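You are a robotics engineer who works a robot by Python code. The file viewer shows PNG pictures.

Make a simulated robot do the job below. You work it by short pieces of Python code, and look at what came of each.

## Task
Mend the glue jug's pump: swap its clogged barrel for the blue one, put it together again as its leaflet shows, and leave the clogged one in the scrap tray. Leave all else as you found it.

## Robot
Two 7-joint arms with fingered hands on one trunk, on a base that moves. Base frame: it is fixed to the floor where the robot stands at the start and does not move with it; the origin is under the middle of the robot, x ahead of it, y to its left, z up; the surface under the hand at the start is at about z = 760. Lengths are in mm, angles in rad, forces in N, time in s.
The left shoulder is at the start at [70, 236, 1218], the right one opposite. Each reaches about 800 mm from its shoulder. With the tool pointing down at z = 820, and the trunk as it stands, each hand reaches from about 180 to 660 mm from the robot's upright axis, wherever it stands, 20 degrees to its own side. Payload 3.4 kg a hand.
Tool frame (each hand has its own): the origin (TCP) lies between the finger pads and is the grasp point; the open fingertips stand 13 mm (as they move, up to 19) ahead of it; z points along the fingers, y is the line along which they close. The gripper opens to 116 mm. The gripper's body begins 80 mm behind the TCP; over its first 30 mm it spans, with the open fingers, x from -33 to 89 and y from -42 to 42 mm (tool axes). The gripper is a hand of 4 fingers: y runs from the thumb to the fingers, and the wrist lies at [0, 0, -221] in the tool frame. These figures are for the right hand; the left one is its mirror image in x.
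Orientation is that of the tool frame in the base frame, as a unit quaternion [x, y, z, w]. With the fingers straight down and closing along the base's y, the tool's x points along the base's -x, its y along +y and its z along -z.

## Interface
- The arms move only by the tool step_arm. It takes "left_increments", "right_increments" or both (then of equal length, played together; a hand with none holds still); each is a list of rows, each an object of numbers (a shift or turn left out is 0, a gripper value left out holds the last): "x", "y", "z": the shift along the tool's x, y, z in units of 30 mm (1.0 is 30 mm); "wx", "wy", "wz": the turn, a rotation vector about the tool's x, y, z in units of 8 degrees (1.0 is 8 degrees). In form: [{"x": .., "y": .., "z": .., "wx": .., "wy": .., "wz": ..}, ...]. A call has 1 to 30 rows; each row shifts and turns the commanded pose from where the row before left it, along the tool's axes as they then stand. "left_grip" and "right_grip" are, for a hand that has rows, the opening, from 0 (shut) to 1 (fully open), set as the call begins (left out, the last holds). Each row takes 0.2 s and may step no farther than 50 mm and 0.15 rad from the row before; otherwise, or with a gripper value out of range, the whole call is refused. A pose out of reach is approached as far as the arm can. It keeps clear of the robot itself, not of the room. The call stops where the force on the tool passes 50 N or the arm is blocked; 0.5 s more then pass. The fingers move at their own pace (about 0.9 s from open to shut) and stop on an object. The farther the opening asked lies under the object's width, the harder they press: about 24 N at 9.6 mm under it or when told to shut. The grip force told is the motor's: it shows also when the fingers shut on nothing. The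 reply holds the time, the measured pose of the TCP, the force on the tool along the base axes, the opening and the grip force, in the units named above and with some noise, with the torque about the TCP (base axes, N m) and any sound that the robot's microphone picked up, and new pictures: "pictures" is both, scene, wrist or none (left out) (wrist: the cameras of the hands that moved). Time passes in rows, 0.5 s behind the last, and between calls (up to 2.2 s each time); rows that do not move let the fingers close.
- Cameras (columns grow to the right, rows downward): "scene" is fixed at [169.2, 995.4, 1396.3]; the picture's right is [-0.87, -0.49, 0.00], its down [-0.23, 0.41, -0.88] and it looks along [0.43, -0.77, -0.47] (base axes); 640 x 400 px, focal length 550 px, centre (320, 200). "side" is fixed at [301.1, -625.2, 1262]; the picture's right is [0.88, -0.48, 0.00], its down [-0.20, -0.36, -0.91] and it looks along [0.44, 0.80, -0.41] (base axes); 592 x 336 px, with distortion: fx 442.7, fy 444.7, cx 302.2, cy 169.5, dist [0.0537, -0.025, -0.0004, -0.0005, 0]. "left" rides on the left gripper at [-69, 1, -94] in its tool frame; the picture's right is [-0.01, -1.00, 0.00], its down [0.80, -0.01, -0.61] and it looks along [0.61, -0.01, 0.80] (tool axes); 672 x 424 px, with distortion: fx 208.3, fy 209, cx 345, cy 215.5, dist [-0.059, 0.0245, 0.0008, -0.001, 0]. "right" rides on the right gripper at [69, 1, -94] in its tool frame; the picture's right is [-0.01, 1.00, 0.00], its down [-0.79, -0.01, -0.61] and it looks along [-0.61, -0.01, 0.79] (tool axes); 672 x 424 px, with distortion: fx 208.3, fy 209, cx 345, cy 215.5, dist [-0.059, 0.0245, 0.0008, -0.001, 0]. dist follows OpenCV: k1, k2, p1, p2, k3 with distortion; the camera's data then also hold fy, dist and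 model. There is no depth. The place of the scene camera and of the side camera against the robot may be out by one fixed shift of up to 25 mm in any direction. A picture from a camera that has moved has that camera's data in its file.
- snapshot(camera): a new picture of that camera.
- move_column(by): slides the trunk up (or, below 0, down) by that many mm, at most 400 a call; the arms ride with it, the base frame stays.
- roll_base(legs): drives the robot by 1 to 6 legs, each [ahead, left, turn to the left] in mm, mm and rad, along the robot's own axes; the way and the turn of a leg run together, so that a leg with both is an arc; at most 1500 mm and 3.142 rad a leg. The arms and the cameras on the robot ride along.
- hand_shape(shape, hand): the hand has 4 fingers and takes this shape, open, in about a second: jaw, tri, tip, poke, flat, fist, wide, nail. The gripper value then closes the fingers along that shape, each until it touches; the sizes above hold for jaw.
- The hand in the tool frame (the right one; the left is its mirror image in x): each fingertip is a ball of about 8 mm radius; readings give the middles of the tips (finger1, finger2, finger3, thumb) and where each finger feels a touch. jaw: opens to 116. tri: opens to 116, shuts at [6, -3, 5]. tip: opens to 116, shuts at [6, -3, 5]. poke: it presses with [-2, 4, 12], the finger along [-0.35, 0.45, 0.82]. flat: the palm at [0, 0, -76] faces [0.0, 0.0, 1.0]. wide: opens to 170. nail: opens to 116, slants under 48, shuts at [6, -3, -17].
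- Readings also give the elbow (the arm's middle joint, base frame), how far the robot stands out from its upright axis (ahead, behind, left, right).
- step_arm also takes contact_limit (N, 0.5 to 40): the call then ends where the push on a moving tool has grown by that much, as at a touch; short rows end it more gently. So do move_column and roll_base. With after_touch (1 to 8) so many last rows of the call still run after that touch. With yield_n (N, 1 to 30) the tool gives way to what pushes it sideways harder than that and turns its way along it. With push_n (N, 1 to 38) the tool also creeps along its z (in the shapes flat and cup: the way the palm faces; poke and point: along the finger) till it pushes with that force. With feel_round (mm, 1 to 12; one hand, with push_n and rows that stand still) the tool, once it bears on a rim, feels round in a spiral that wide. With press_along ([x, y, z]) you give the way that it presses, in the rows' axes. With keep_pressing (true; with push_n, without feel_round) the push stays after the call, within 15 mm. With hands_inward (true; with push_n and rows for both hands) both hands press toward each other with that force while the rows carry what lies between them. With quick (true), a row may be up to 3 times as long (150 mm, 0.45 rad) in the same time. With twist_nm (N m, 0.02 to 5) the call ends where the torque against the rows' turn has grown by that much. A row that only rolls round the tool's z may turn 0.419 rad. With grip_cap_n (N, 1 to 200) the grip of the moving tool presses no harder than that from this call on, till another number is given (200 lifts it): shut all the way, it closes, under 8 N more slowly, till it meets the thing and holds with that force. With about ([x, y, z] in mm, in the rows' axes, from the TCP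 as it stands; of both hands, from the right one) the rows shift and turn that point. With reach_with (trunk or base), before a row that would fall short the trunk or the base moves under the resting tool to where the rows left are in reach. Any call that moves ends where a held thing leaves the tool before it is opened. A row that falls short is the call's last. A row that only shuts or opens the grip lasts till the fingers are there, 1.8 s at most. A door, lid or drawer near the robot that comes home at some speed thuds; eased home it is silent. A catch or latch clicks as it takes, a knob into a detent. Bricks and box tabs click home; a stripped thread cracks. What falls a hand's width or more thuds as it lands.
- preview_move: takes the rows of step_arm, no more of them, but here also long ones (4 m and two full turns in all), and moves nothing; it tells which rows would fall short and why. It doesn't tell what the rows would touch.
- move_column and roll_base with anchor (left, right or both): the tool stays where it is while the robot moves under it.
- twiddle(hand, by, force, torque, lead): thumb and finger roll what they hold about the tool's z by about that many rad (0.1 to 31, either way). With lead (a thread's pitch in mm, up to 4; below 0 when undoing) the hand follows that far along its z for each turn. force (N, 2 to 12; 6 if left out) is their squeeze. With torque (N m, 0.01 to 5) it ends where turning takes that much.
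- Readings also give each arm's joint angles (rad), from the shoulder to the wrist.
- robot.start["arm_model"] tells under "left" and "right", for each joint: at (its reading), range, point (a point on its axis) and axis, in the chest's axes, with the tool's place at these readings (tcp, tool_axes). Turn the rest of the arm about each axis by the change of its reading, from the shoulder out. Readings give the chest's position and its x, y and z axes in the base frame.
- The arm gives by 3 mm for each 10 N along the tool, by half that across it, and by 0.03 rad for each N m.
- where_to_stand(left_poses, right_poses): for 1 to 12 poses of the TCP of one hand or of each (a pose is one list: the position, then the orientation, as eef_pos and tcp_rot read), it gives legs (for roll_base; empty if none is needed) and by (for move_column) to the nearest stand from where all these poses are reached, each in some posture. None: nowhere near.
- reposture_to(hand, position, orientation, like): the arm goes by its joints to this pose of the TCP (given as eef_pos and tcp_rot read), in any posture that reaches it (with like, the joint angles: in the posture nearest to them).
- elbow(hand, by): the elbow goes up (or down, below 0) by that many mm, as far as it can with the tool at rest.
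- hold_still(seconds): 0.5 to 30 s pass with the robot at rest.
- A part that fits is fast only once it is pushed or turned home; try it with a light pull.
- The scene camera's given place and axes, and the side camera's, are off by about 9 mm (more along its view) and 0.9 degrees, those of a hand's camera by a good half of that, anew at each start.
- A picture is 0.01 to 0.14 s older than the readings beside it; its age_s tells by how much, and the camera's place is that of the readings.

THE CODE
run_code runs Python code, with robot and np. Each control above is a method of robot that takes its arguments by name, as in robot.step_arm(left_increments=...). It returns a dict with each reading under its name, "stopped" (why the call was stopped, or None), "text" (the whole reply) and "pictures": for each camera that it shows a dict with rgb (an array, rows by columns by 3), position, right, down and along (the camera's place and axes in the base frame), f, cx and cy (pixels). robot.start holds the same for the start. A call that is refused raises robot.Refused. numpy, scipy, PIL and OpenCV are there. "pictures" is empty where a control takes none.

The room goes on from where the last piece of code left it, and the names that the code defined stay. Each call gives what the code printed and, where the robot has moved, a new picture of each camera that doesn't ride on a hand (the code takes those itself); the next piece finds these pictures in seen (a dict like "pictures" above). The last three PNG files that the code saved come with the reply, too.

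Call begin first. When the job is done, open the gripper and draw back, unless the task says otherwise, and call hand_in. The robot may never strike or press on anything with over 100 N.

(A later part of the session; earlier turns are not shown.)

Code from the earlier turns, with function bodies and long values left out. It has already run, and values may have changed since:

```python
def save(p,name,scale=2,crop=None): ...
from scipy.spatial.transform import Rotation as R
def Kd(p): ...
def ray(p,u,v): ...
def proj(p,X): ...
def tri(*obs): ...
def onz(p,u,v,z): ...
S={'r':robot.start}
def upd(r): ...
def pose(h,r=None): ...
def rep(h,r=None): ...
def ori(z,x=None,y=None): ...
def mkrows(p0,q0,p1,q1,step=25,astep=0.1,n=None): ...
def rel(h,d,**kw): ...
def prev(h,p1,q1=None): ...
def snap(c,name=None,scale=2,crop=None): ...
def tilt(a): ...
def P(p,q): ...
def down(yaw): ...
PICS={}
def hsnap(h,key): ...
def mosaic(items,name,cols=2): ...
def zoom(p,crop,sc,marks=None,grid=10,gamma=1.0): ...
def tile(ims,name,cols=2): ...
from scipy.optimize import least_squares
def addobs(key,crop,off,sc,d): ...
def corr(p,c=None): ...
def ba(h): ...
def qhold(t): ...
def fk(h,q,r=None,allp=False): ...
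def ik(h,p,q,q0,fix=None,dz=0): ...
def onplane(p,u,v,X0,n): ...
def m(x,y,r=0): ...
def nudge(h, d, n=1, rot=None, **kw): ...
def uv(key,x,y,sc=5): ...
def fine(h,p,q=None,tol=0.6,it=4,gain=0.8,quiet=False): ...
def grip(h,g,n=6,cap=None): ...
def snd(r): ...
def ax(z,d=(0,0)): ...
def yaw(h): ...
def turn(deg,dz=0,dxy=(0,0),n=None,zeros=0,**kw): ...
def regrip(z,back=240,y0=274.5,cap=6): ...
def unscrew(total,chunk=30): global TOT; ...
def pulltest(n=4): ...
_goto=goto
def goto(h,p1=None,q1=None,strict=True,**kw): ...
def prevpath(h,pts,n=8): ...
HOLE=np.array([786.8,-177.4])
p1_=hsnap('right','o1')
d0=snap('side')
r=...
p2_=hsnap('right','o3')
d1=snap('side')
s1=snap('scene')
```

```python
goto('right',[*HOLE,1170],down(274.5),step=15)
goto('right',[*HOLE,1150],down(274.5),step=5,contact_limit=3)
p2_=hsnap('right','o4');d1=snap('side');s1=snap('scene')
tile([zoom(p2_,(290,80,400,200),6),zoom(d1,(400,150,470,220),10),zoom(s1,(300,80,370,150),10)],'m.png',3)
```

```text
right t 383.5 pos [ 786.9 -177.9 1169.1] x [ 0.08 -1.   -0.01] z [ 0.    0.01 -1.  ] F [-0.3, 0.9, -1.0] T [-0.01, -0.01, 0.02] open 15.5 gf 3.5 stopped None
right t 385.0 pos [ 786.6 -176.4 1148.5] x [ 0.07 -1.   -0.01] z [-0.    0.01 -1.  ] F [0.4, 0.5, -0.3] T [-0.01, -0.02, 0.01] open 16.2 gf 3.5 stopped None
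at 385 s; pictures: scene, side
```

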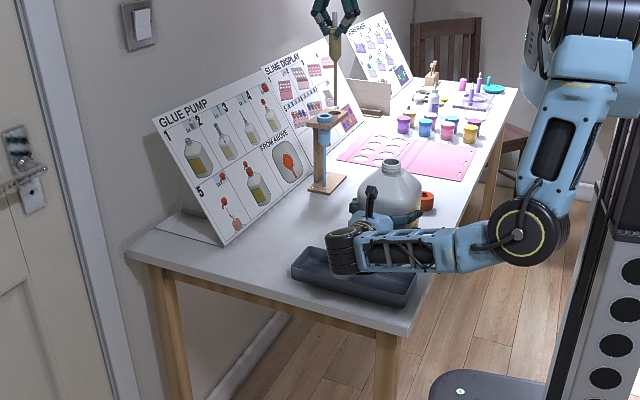

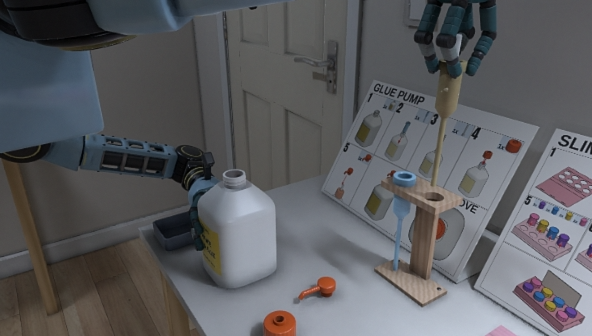

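View /workdir/runs/start0/m.png

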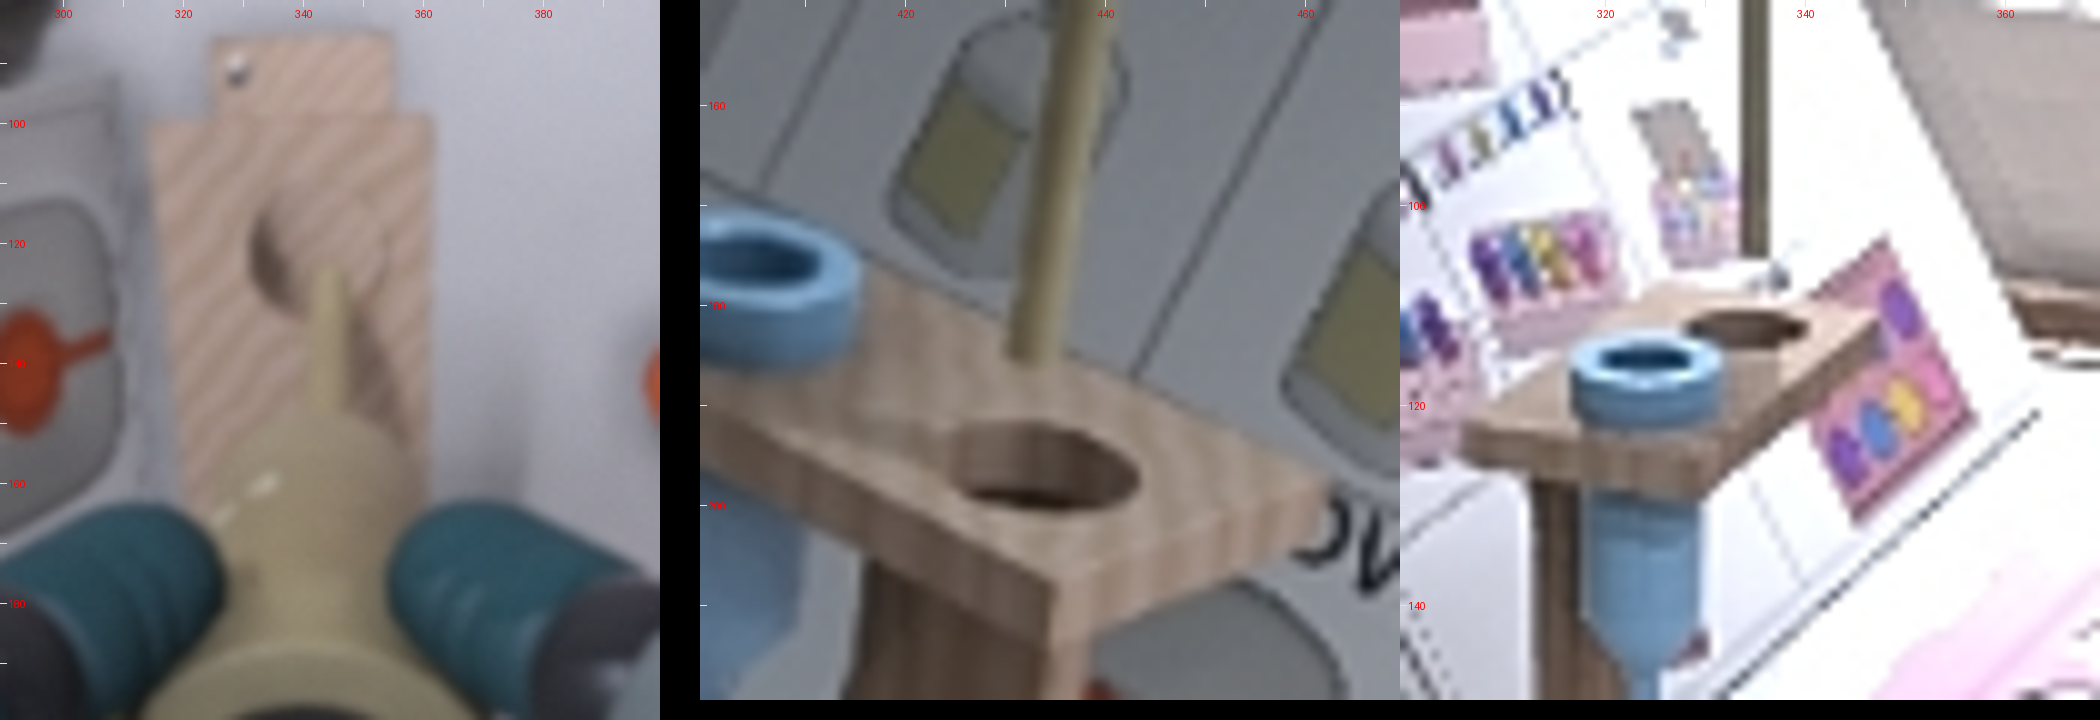

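```python
r=goto('right',[*HOLE,1022],down(274.5),step=6,contact_limit=2.5)
p2_=hsnap('right','o5');d1=snap('side')
if not r['stopped']:
    r=goto('right',[*HOLE,985],down(274.5),step=2,contact_limit=2.5)
p3_=hsnap('right','o6');d2=snap('side')
tile([zoom(p2_,(290,110,400,230),6),zoom(d1,(400,150,470,220),10),zoom(p3_,(290,110,400,230),6),zoom(d2,(400,160,470,230),10)],'m.png',2)
```

```text
right t 390.8 pos [ 787.  -178.2 1023.5] x [ 0.08 -1.    0.  ] z [-0. -0. -1.] F [0.4, -0.4, -0.4] T [0.0, 0.0, 0.0] open 15.5 gf 4.1 stopped None
right t 395.5 pos [ 787.6 -177.6  986.6] x [ 0.08 -1.    0.  ] z [-0. -0. -1.] F [-0.5, 0.5, -0.4] T [0.04, 0.01, 0.0] open 15.5 gf 3.3 stopped None
at 395 s; pictures: scene, side, m.png
```

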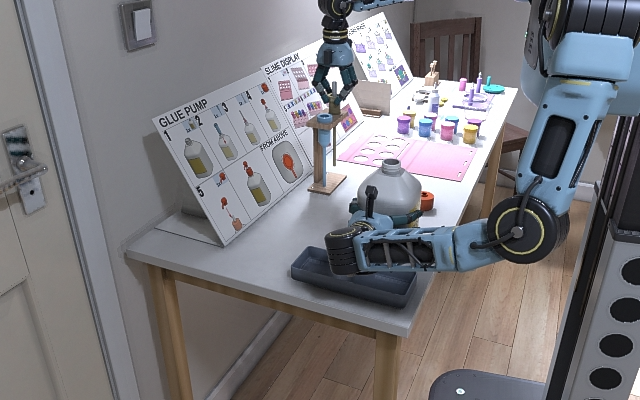

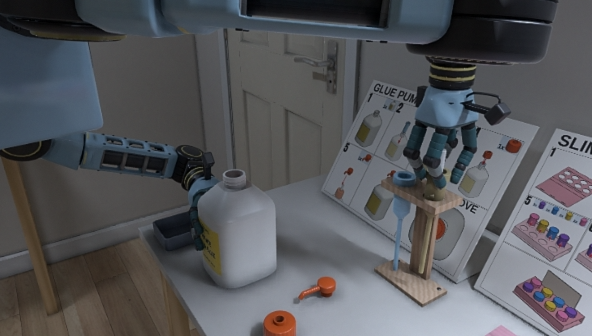

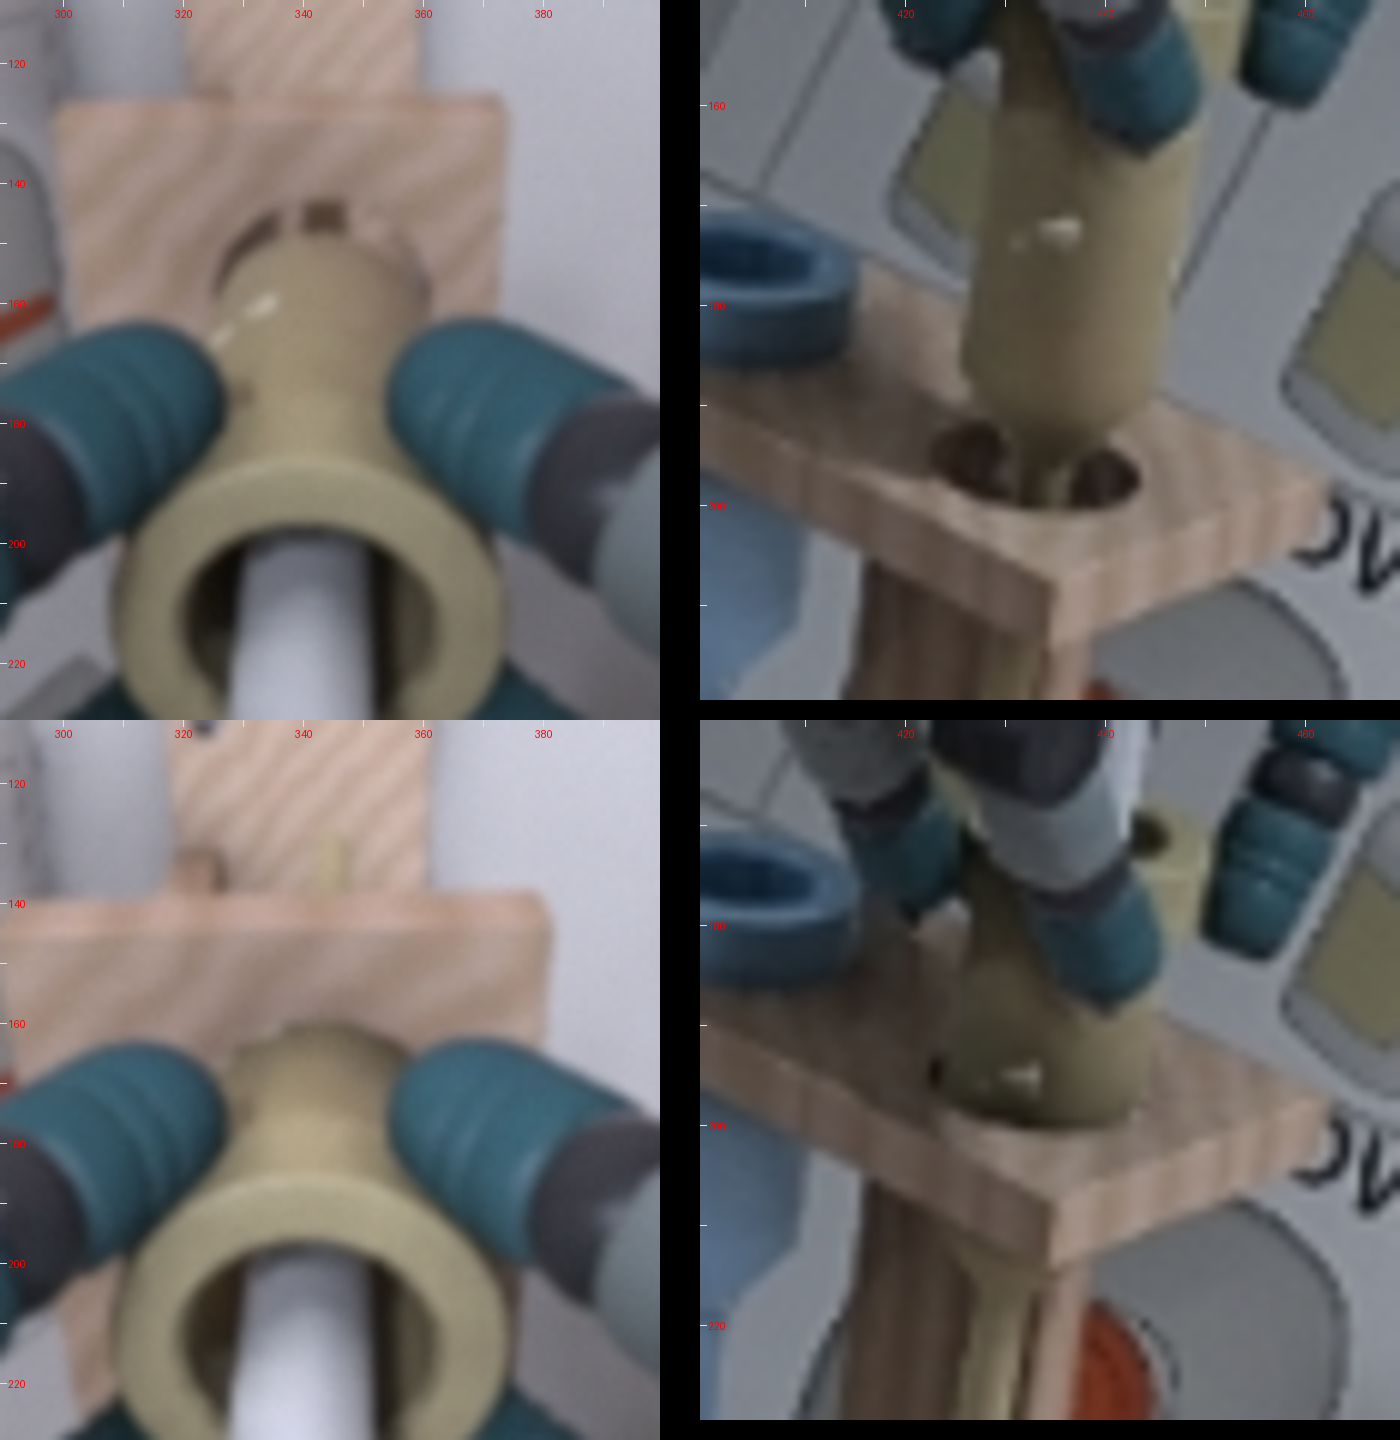

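```python
r=nudge('right',[0,0,-20],n=8,contact_limit=2.5)
if not r['stopped']: r=nudge('right',[0,0,-16],n=20,contact_limit=2)
ZS=pose('right')[0][2]
p3_=hsnap('right','o7');print(r.get('right_touch'))
nudge('right',[0,0,1.2],quiet=True)
grip('right',0.22,n=3,cap=10);r=grip('right',0.4,n=2)
p4_=hsnap('right','o8');d2=snap('side')
tile([zoom(p3_,(280,140,410,280),5),zoom(p4_,(280,140,410,280),5),zoom(d2,(400,160,470,230),9)],'m.png',2)
```

```text
right t 397.8 pos [ 787.5 -178.7  964.8] x [ 0.08 -1.    0.  ] z [-0. -0. -1.] F [-0.6, 4.2, 1.1] T [0.06, 0.01, -0.01] open 15.6 gf 5.2 stopped None
right t 400.2 pos [ 787.2 -177.8  960.6] x [ 0.08 -1.    0.  ] z [-0. -0. -1.] F [-1.2, 3.3, -0.1] T [0.04, -0.03, -0.01] open 17.1 gf 5.0 stopped stopped in row 10 (right hand): the force on the tool changed by as much as was asked; the commanded pose now lies on the row's line, as far along as the tool got
[[14.9, 10.2, 4.0], [-15.1, 10.6, 4.0], [-15.1, -12.0, 3.9], [14.8, -10.7, 4.5]]
right t 402.5 pos [ 786.4 -179.5  960.9] x [ 0.08 -1.    0.  ] z [-0. -0. -1.] F [0.0, -0.6, -0.3] T [-0.01, 0.02, -0.01] open 23.3 gf 0.1 stopped None
  tips [[18.9, 17.3, 4.5], [-19.8, 19.4, 4.2], [-19.0, -19.7, 4.9], [19.7, -17.8, 3.7]] touch None meanF [0.02, 1.39, -0.27]
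right t 403.5 pos [ 786.4 -179.5  960.9] x [ 0.08 -1.    0.  ] z [-0. -0. -1.] F [-0.5, 0.3, 0.3] T [0.03, 0.0, 0.0] open 46.2 gf 0.0 stopped None
  tips [[19.1, 31.2, 4.8], [-18.7, 30.8, 4.0], [-19.0, -31.4, 5.3], [18.8, -31.4, 3.9]] touch None meanF [-0.33, -0.08, 0.19]
at 404 s; pictures: scene, side, m.png
```

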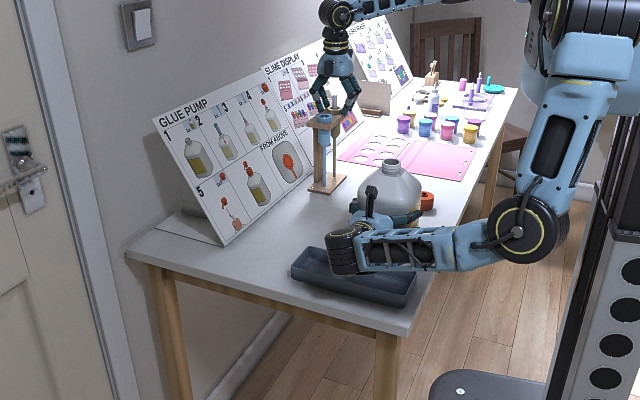

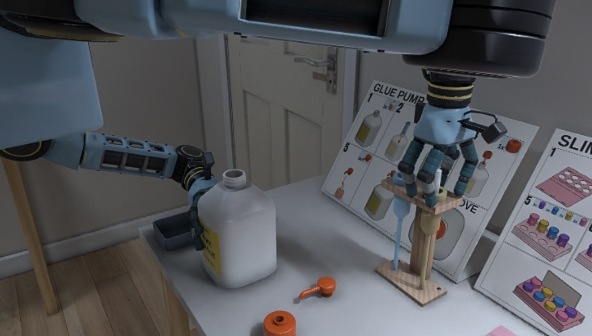

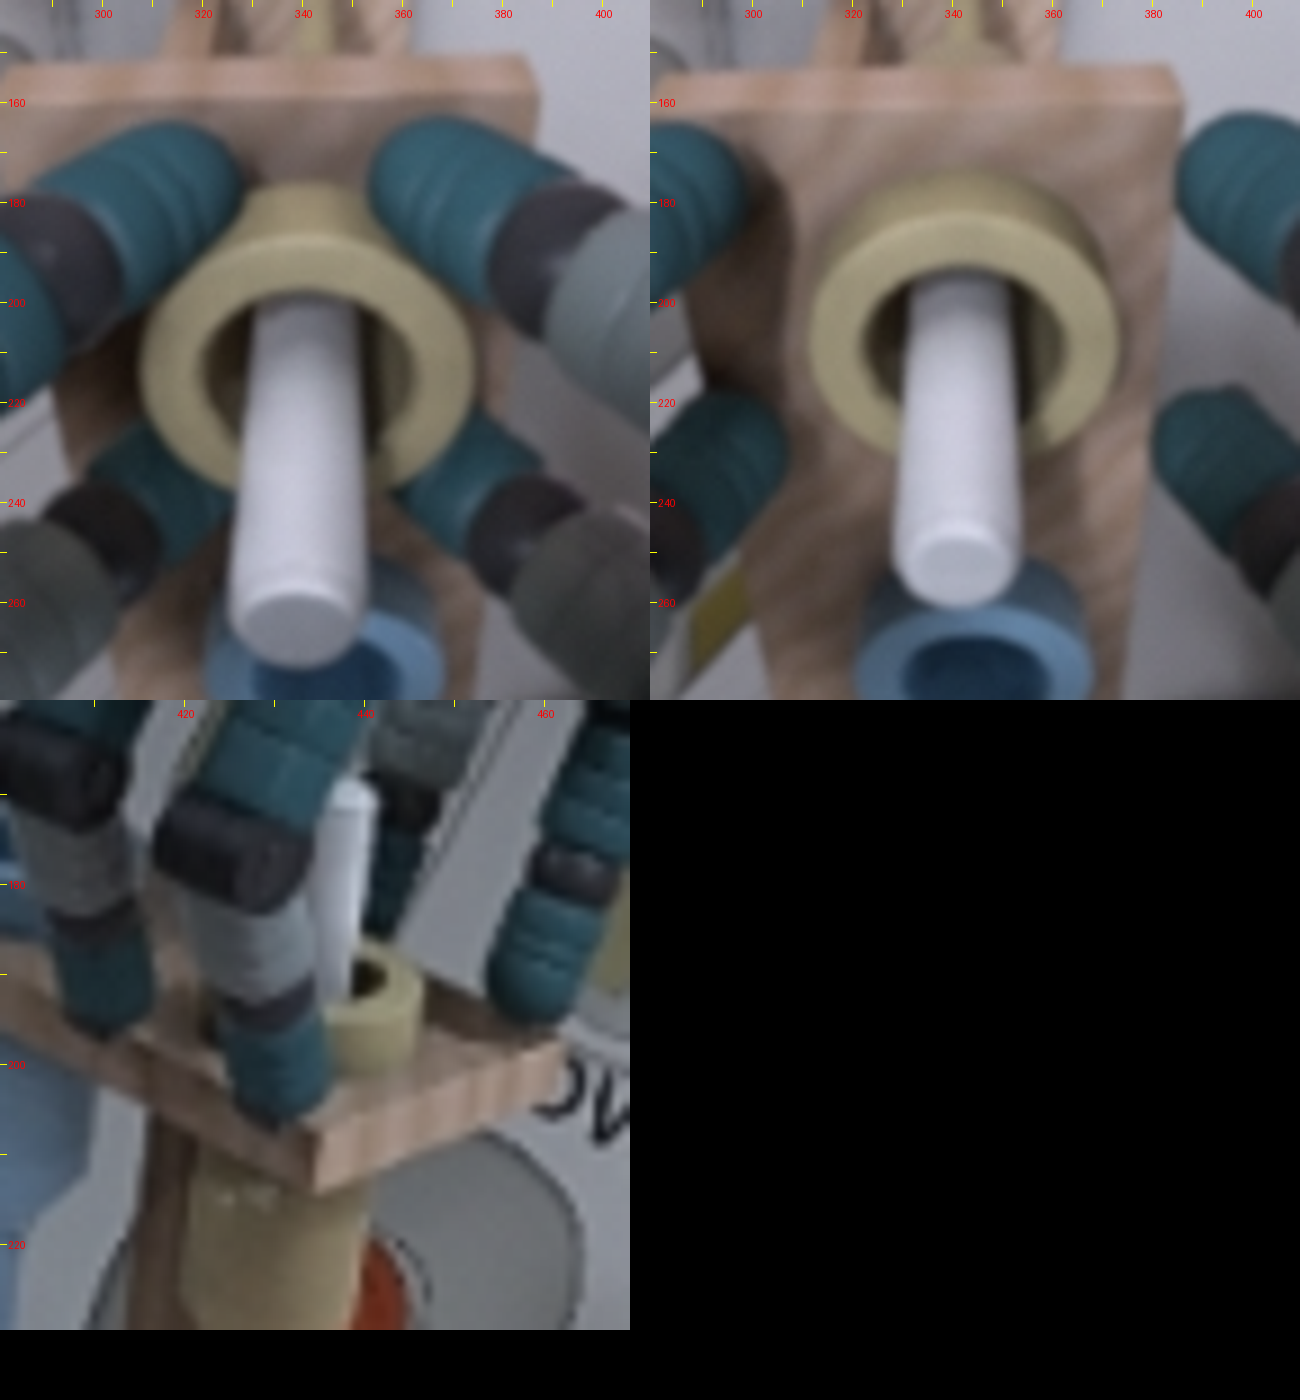

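```python
goto('right',[786.5,-178,1015],down(274.5),step=10)
goto('right',[781.5,-113.8,1012],down(274.5),step=15)
goto('right',[781.5,-113.8,966],down(274.5),step=8,grip=0.3,contact_limit=3)
r=nudge('right',[0,0,-16],n=20,contact_limit=2)
ZP=pose('right')[0][2];print(r.get('right_touch'))
nudge('right',[0,0,1.5],zeros=2)
p3_=hsnap('right','b0');d2=snap('side')
tile([zoom(p3_,(280,140,410,280),5),zoom(d2,(370,140,440,210),10)],'m.png',2)
```

```text
right t 405.2 pos [ 788.1 -179.6 1014.8] x [ 0.08 -1.   -0.  ] z [-0.  0. -1.] F [-0.6, -0.5, 0.2] T [-0.02, 0.0, 0.02] open 46.3 gf 0.0 stopped None
right t 406.8 pos [ 779.4 -112.9 1013.5] x [ 0.07 -1.   -0.01] z [-0.    0.01 -1.  ] F [-0.6, -0.5, 0.0] T [0.02, 0.0, 0.0] open 46.3 gf 0.1 stopped None
right t 409.4 pos [ 783.7 -113.9  963.7] x [ 0.08 -1.   -0.  ] z [ 0.  0. -1.] F [0.2, 0.5, -0.2] T [0.0, 0.0, 0.01] open 35.3 gf 0.1 stopped None
right t 411.8 pos [ 784.  -113.3  961.7] x [ 0.08 -1.   -0.  ] z [ 0.  0. -1.] F [0.2, -0.4, 0.3] T [0.04, -0.02, -0.04] open 35.3 gf 0.1 stopped stopped in row 10 (right hand): the force on the tool changed by as much as was asked; the commanded pose now lies on the row's line, as far along as the tool got
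None
right t 412.5 pos [ 781.7 -113.7  961.5] x [ 0.08 -1.    0.  ] z [ 0.01  0.   -1.  ] F [0.2, 0.5, -0.4] T [0.01, 0.01, -0.01] open 35.3 gf 0.0 stopped None
at 413 s; pictures: scene, side, m.png
```

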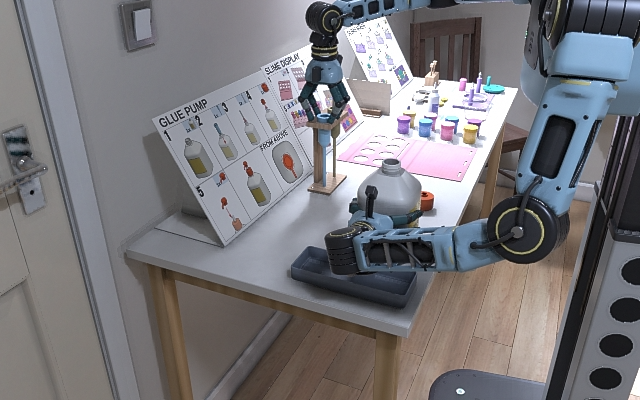

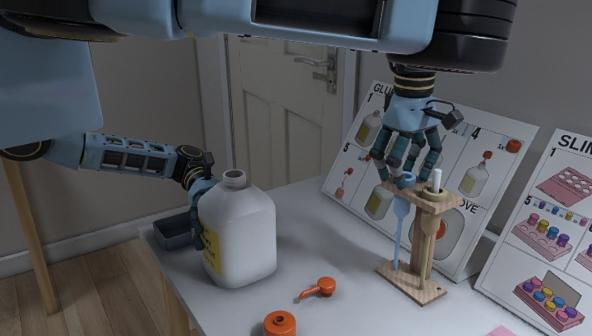

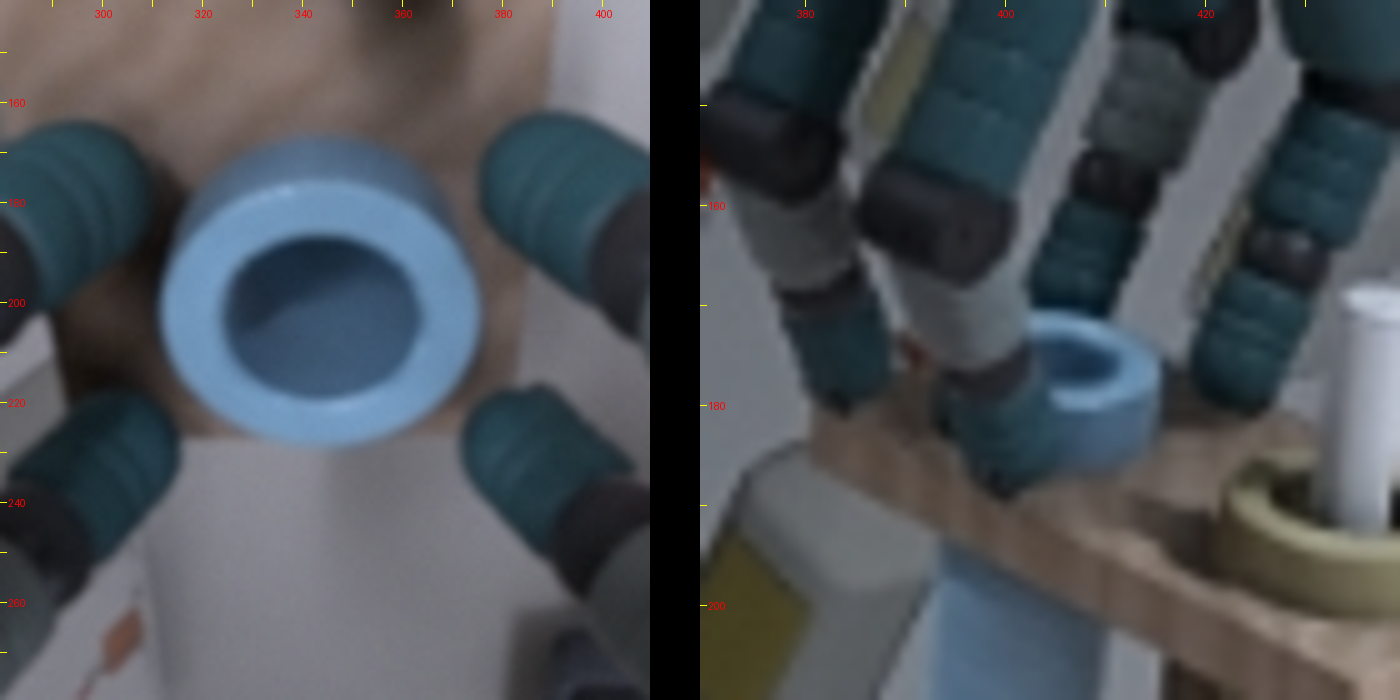

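```python
from scipy.ndimage import map_coordinates,gaussian_filter
def circ(c,rad,th): return np.array(c)+rad*np.stack([np.cos(th),np.sin(th),0*th],1)
def edgepts(p,c,rad,th,win=3.0):
    img=gaussian_filter(np.asarray(p['rgb']).astype(float),(0.7,0.7,0))
    a=proj(p,circ(c,rad,th));b=proj(p,circ(c,rad+0.5,th));nn=(b-a);
    t=proj(p,circ(c,rad,th+0.01))-a;t/=np.linalg.norm(t,axis=1)[:,None];nn=np.stack([t[:,1],-t[:,0]],1)
    s=np.arange(-win,win+.01,0.1);out=[];wt=[]
    for k in range(len(th)):
        P_=a[k]+s[:,None]*nn[k]
        v=np.stack([map_coordinates(img[...,ch],[P_[:,1],P_[:,0]],order=3,prefilter=False) for ch in range(3)],1)
        g=np.linalg.norm(np.gradient(v,axis=0),axis=1);j=np.argmax(g);out.append(P_[j]);wt.append(g[j]*10 if 0<j<len(s)-1 else 0)
    return np.array(out),nn,np.array(wt)
def fitcirc(ps_,c,rad,free='xyz',th=None,wins=(5,3,2)):
    x=np.r_[np.array(c,float),rad];idx=['xyzr'.index(k) for k in free]
    if th is None: th=np.linspace(0,2*np.pi,48,endpoint=False)
    for w in wins:
        E=[edgepts(p,x[:3],x[3],th,w) for p in ps_]
        def res(y):
            z=x.copy();z[idx]=y
            return np.concatenate([(((proj(p,circ(z[:3],z[3],th))-e)*n_).sum(1))*(wt>3) for p,(e,n_,wt) in zip(ps_,E)])
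        s=least_squares(res,x[idx],loss='soft_l1',f_scale=0.4);x[idx]=s.x
    return x,float(np.sqrt(np.mean(s.fun**2)))
print(fitcirc([corr(PICS['b%d'%y]) for y in (190,280,370,460)],[781.6,-114.4,957],11,'xyzr'))
for k in ['b190','b280','b370','b460','bt1','bt2']:
    print(k,fitcirc([corr(PICS[k])],[781.6,-114.4,957],11,'xyr'))
def intool(p,X): # tool frame from the picture's own camera pose
    return MNT[p['h']][0]+MNT[p['h']][1]@np.linalg.solve(np.stack([p['right'],p['down'],p['along']],1),np.array(X)-p['position'])
MNT={}
for h in ('left','right'):
    ks=[k for k in PICS if PICS[k]['h']==h]
    ts=np.array([PICS[k]['tq'].inv().apply(PICS[k]['position']-PICS[k]['tp']) for k in ks])
    Rs=R.from_matrix([PICS[k]['tq'].inv().as_matrix()@np.stack([PICS[k]['right'],PICS[k]['down'],PICS[k]['along']],1) for k in ks])
    MNT[h]=(np.median(ts,0),Rs.mean().as_matrix());print(h,MNT[h][0],ts.std(0))
p=corr(PICS['b0']);c0=onz(p,343.5,202.5,956)
x,e=fitcirc([p],c0,11,'xyz');print(x,e,intool(PICS['b0'],x[:3]))
```

```text
(array([ 781.3 , -114.32,  958.49,   11.51]), 0.6344630357639206)
b190 (array([ 781.79, -114.08,  957.  ,   11.55]), 0.25865635279449584)
b280 (array([ 781.74, -114.1 ,  957.  ,   11.52]), 0.12224952663247561)
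b370 (array([ 780.36, -113.37,  957.  ,   11.72]), 0.2857429082739095)
b460 (array([ 781.2 , -115.55,  957.  ,   11.81]), 0.1523006925205859)
bt1 (array([ 783.22, -115.51,  957.  ,   11.63]), 0.17666446277732056)
bt2 (array([ 782.33, -115.12,  957.  ,   11.76]), 0.13794364970237946)
left [-68.76  -0.24 -94.1 ] [0.84 1.16 0.5 ]
right [ 69.43   0.36 -94.99] [0.76 0.7  0.78]
[ 781.28 -117.01  963.15   11.  ] 0.15223730824298284 [ 3.77  0.75 -1.08]
at 413 s; pictures: none, as the robot has not moved
```

```python
RB=11.6
def ring(key,uv0,z0,th=None,rad=RB):
    p=corr(PICS[key]);c0=onz(p,*uv0,z0)
    x,e=fitcirc([p],c0,rad,'xyz',th=th,wins=(4,3,2));print(key,'world',x[:3],'res %.2f'%e,'tool',intool(PICS[key],x[:3]));return x[:3]
ring('b0',(343.5,202.5),957)
for i in range(10):
    r=nudge('right',[0,0,-0.7],zeros=2)
    if r['right_mean force'][2]>1.5:break
print(r.get('right_touch'))
hsnap('right','b1');ring('b1',(343.5,205),957)
```

```text
b0 world [ 781.07 -113.53  957.92] res 0.15 tool [0.28 0.69 4.16]
right t 413.2 pos [ 782.4 -113.   960.1] x [ 0.08 -1.    0.  ] z [ 0.01  0.   -1.  ] F [-0.8, 0.8, 0.2] T [-0.01, 0.05, -0.02] open 35.3 gf 0.1 stopped None
right t 413.9 pos [ 783.  -114.   959.3] x [ 0.08 -1.    0.  ] z [ 0.01  0.   -1.  ] F [0.1, 0.2, 0.4] T [0.03, 0.02, 0.03] open 35.3 gf 0.1 stopped None
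right t 414.6 pos [ 783.2 -114.1  959.2] x [ 0.08 -1.    0.  ] z [ 0.01  0.   -1.  ] F [-0.6, 1.2, 1.6] T [0.01, 0.03, 0.05] open 35.3 gf 0.0 stopped None
[[14.4, 28.5, 13.4], None, [-18.0, -28.1, 13.9], None]
b1 world [ 780.89 -113.    956.84] res 0.17 tool [-0.05  1.57  2.34]
at 415 s; pictures: scene, side
```

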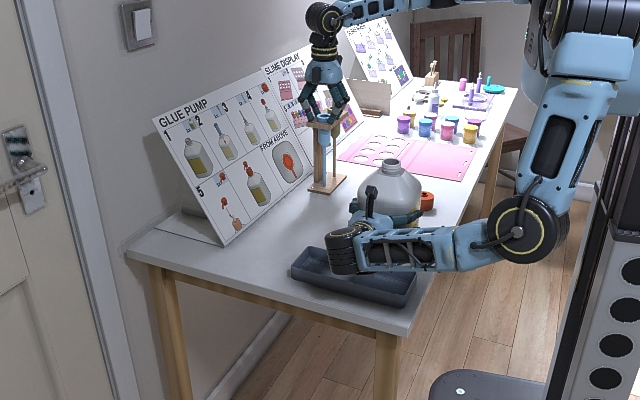

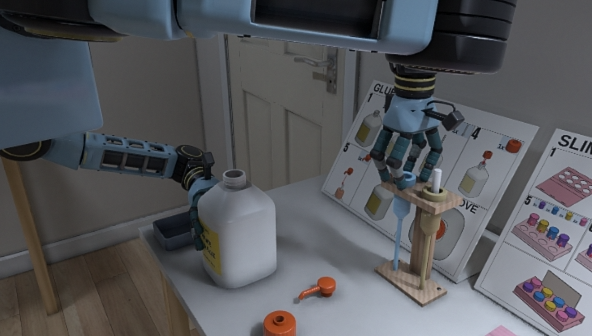

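```python
nudge('right',[-1.2,0,1.0],zeros=1)
grip('right',0.2,n=3)
for i in range(6):
    r=nudge('right',[0,0,-0.6],zeros=2)
    if r['right_mean force'][2]>1.0:break
hsnap('right','b2');ring('b2',(342,206),957)
grip('right',0.0,n=7,cap=5)
hsnap('right','b3');ring('b3',(342,206),957)
r=nudge('right',[0,0,8],n=4,zeros=2);print(r['right_fingertips'],r.get('right_touch'))
p=hsnap('right','b4');ring('b4',(342,206),965);d2=snap('side')
tile([zoom(p,(280,140,410,280),5),zoom(d2,(370,140,440,210),10)],'m.png',2)
```

```text
right t 415.3 pos [ 780.7 -112.7  958.7] x [ 0.08 -1.    0.  ] z [ 0.01  0.   -1.  ] F [-0.1, 0.7, 0.3] T [-0.03, -0.02, 0.06] open 35.4 gf 0.0 stopped None
right t 417.2 pos [ 780.5 -112.7  959.2] x [ 0.08 -1.    0.  ] z [ 0.01  0.   -1.  ] F [-0.1, 0.1, 0.9] T [0.03, -0.02, 0.04] open 21.6 gf 0.0 stopped None
  tips [[19.0, 19.5, 5.3], [-19.3, 19.7, 4.8], [-19.6, -20.0, 5.1], [19.3, -18.9, 4.7]] touch [None, [-19.0, 21.6, 13.4], None, [18.9, -21.1, 13.9]] meanF [-0.2, 0.11, 0.3]
right t 418.0 pos [ 780.7 -112.7  959.1] x [ 0.08 -1.    0.  ] z [ 0.  0. -1.] F [-0.4, 0.7, 1.5] T [0.01, 0.02, 0.0] open 23.6 gf 0.0 stopped None
b2 world [ 781.7  -111.37  956.61] res 0.15 tool [-0.79 -0.26  3.28]
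right t 419.8 pos [ 780.5 -112.8  958.7] x [ 0.08 -1.    0.  ] z [ 0.  0. -1.] F [-0.2, -2.3, 2.2] T [-0.08, 0.05, -0.01] open 15.6 gf 5.1 stopped None
  tips [[18.9, 14.9, 4.8], [-18.9, 16.0, 3.9], [-18.6, -15.1, 4.2], [19.5, -15.6, 5.7]] touch [[14.6, 13.1, 7.6], [-13.6, 9.9, 4.0], [-14.0, -10.8, 4.4], [14.7, -10.4, 3.8]] meanF [-0.45, -0.51, 1.9]
b3 world [ 781.12 -111.56  956.96] res 0.15 tool [-1.13 -0.31  3.2 ]
right t 421.1 pos [ 781.  -113.6  967.3] x [ 0.08 -1.    0.  ] z [ 0.01  0.   -1.  ] F [-0.7, -2.2, -0.5] T [-0.03, -0.02, -0.01] open 15.5 gf 4.4 stopped None
[[18.7, 14.6, 4.3], [-18.8, 14.0, 4.1], [-18.6, -15.1, 4.2], [19.5, -15.6, 5.7]] [[13.5, 11.0, 5.0], [-14.7, 10.1, 4.7], [-13.9, -10.9, 4.1], [14.6, -11.4, 5.1]]
b4 world [ 780.46 -111.55  963.32] res 0.13 tool [-1.36 -0.41  3.65]
at 421 s; pictures: scene, side, m.png
```

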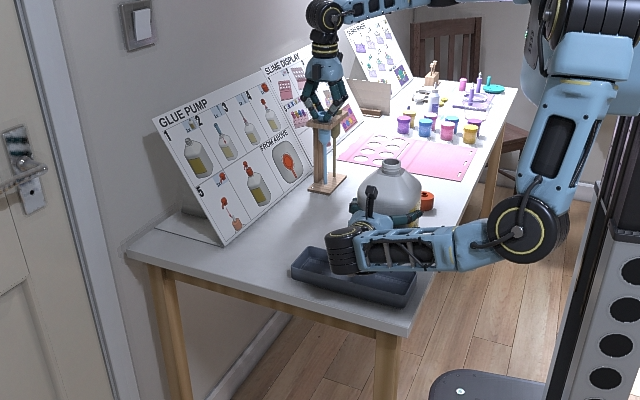

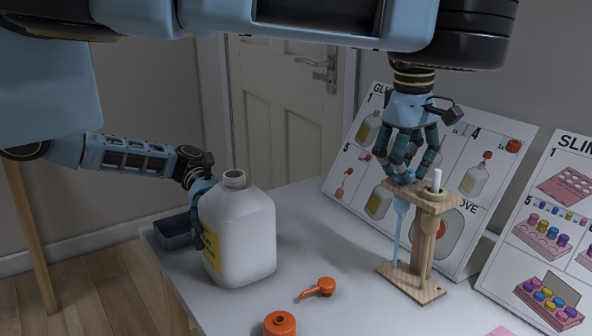

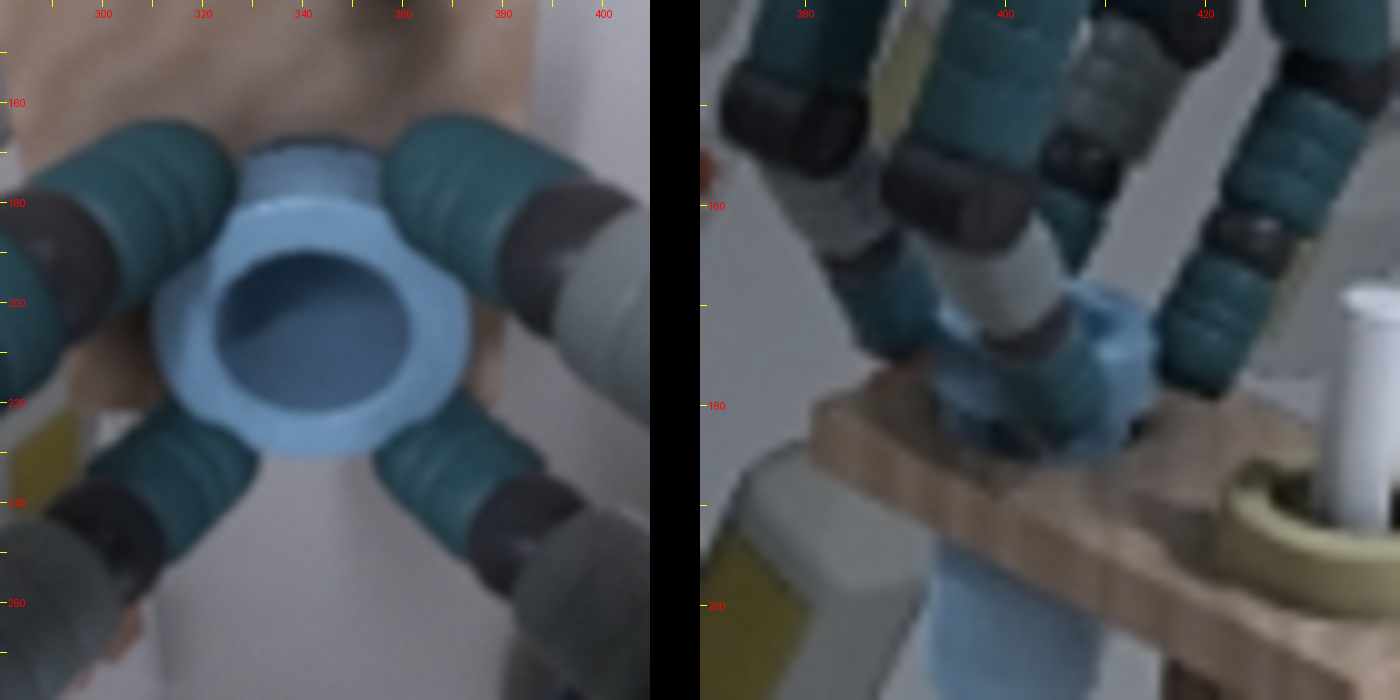

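```python
nudge('right',[0,-1.0,10],n=4,zeros=2)
hsnap('right','b5');ring('b5',(341,206),pose('right')[0][2]-3.6)
r=nudge('right',[0,0,60],n=12,zeros=2);print(r['right_fingertips'],r.get('right_touch'))
hsnap('right','b6');ring('b6',(341,206),pose('right')[0][2]-3.6)
r=upd(robot.hold_still(seconds=5))
p=hsnap('right','b7');ring('b7',(341,206),pose('right')[0][2]-3.6);d2=snap('side')
tile([zoom(p,(280,110,410,250),5),zoom(d2,(370,90,450,210),6)],'m.png',2)
```

```text
right t 422.4 pos [ 781.8 -113.8  975.9] x [ 0.08 -1.   -0.  ] z [ 0.01  0.   -1.  ] F [-0.3, 0.2, 0.4] T [-0.03, 0.02, 0.02] open 15.4 gf 5.5 stopped None
b5 world [ 783.52 -111.74  974.15] res 0.18 tool [-0.9  -0.39  2.79]
right t 425.3 pos [ 782.6 -113.7 1036.3] x [ 0.08 -1.    0.  ] z [ 0.01  0.   -1.  ] F [0.6, -0.9, 0.4] T [-0.03, 0.02, 0.03] open 15.4 gf 5.4 stopped None
[[18.7, 14.6, 4.3], [-19.1, 15.0, 3.8], [-18.6, -15.1, 4.2], [19.5, -14.8, 3.3]] [[13.5, 10.4, 4.3], [-14.5, 9.7, 3.6], [-14.5, -11.0, 4.6], [15.2, -11.7, 3.8]]
b6 world [ 781.93 -112.07 1033.41] res 0.22 tool [-1.24 -0.15  3.21]
b7 world [ 781.51 -112.08 1033.84] res 0.21 tool [-1.21 -0.16  3.2 ]
at 430 s; pictures: scene, side, m.png
```

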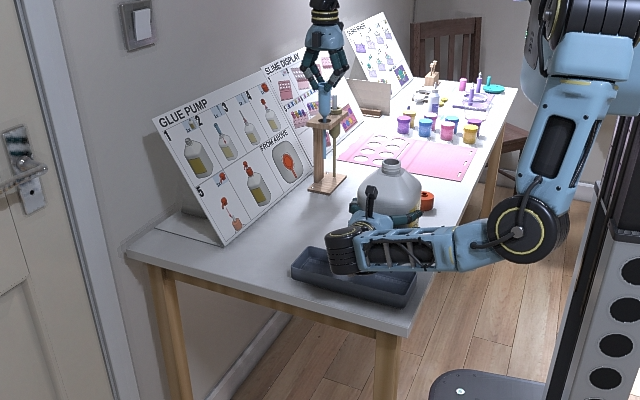

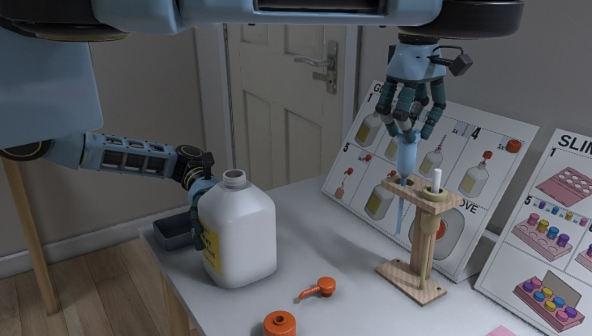

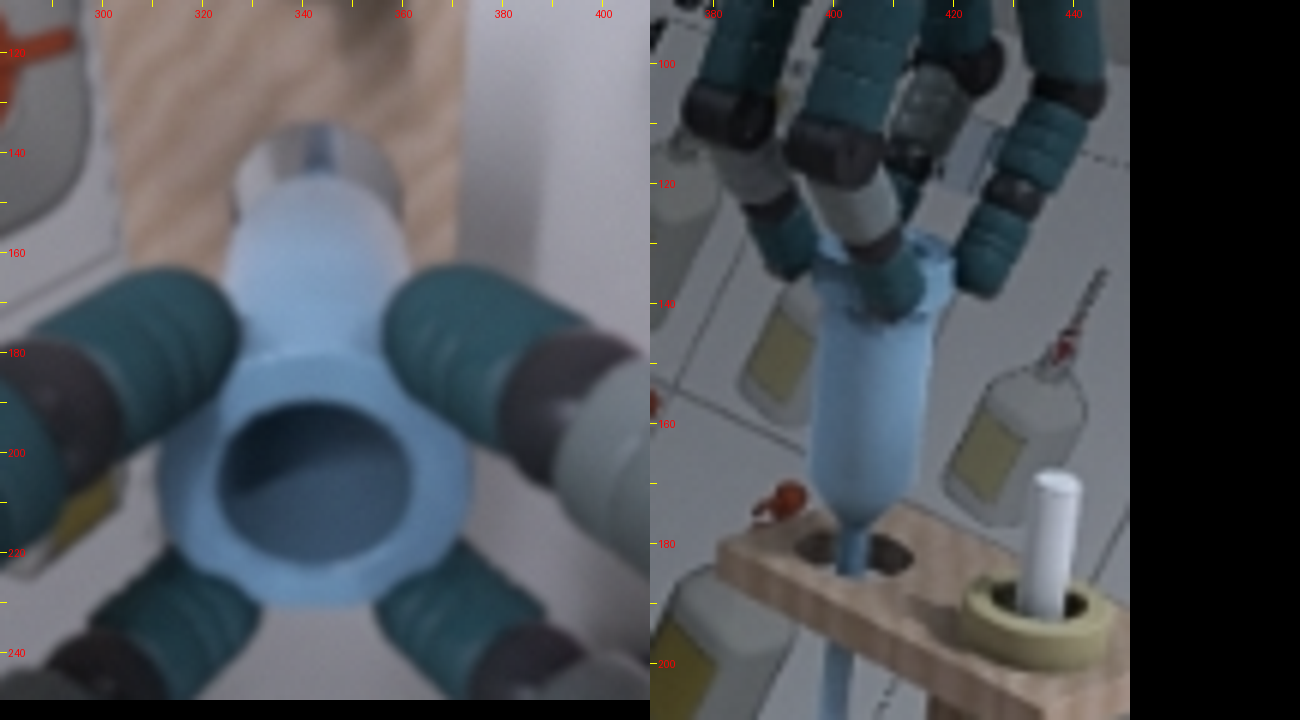

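```python
goto('right',[781.8,-113.7,1173],down(274.5),step=10,contact_limit=3)
goto('right',ax(1173),down(274.5),step=12)
goto('right',ax(1156),down(274.5),step=5,contact_limit=3)
p=hsnap('right','b8');ring('b8',(341,206),pose('right')[0][2]-3.6);d1=snap('side');s1=snap('scene')
tile([zoom(p,(300,85,390,175),6.5),zoom(d1,(205,135,265,195),10),zoom(s1,(362,125,422,185),10)],'m.png',3)
```

```text
right t 436.3 pos [ 781.7 -114.3 1172.5] x [ 0.08 -1.    0.  ] z [-0. -0. -1.] F [-0.4, -0.6, -0.3] T [-0.03, 0.03, -0.01] open 15.9 gf 4.6 stopped None
right t 441.6 pos [ 542.4   45.3 1173.4] x [ 0.08 -1.   -0.  ] z [ 0.  0. -1.] F [-0.5, 0.5, -0.1] T [0.02, 0.03, -0.01] open 14.9 gf 5.0 stopped None
right t 443.9 pos [ 541.4   45.2 1156.2] x [ 0.08 -1.   -0.  ] z [ 0.  0. -1.] F [-0.7, -0.4, 0.3] T [0.0, 0.01, 0.02] open 14.7 gf 4.9 stopped None
b8 world [ 542.6    49.22 1150.47] res 0.52 tool [-2.41 -0.2   4.69]
at 444 s; pictures: scene, side, m.png
```

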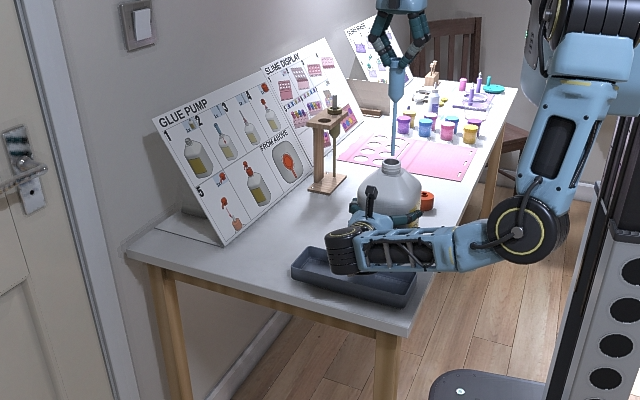

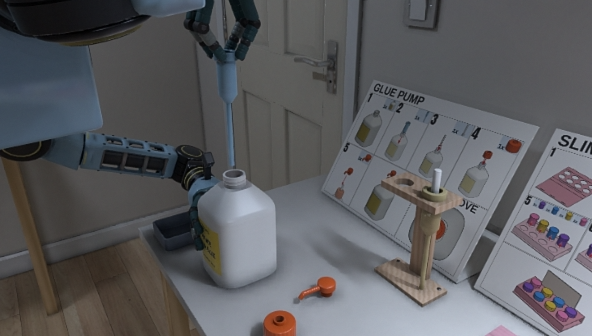

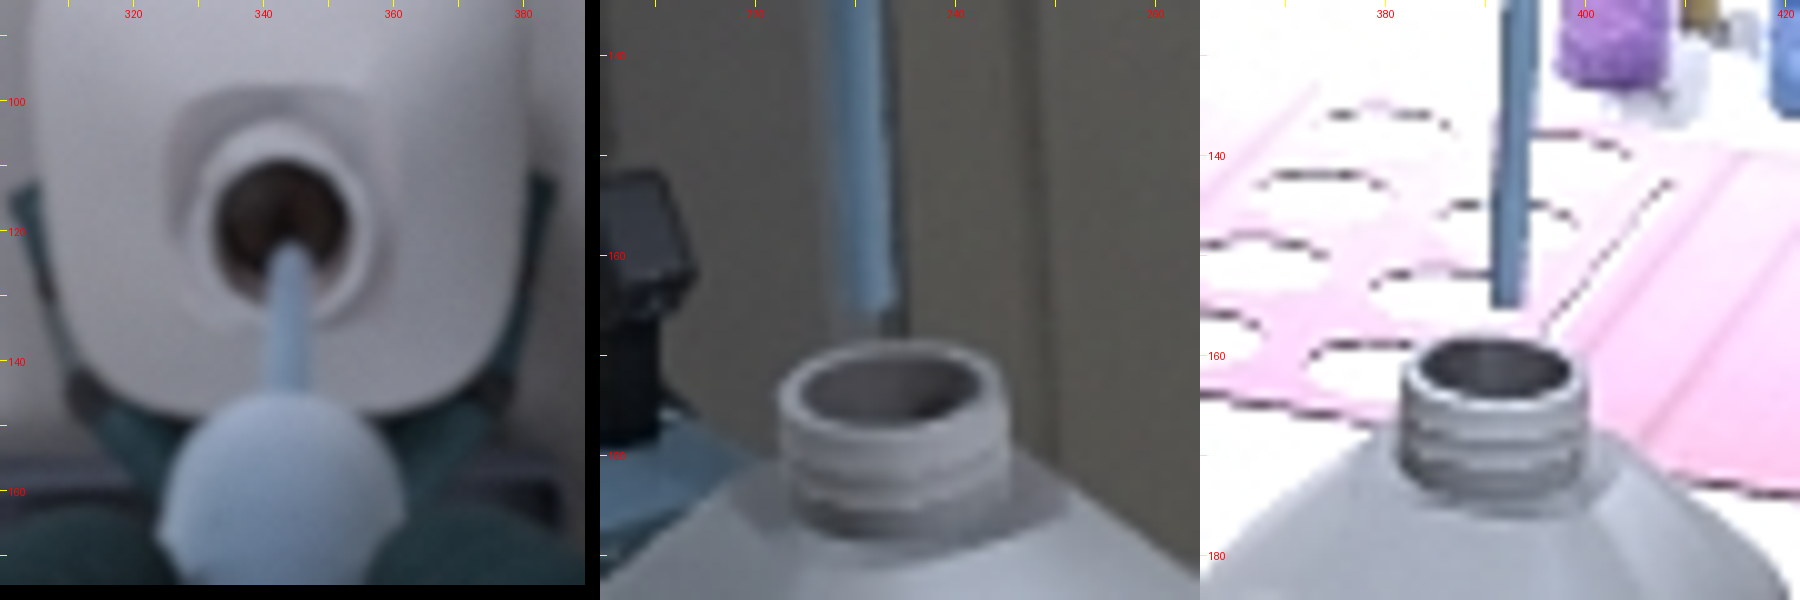

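```python
r=goto('right',ax(1028,(0.3,-0.3)),down(274.5),step=6,contact_limit=3)
p=hsnap('right','b9');d1=snap('side');s1=snap('scene')
tile([zoom(p,(300,115,390,205),6.5),zoom(d1,(205,135,265,195),10),zoom(s1,(362,125,422,185),10)],'m.png',3)
```

```text
right t 449.6 pos [ 543.6   45.1 1027.6] x [ 0.07 -1.   -0.  ] z [-0. -0. -1.] F [-0.6, -0.7, -0.7] T [-0.01, -0.02, -0.01] open 15.3 gf 5.4 stopped None
at 450 s; pictures: scene, side, m.png
```

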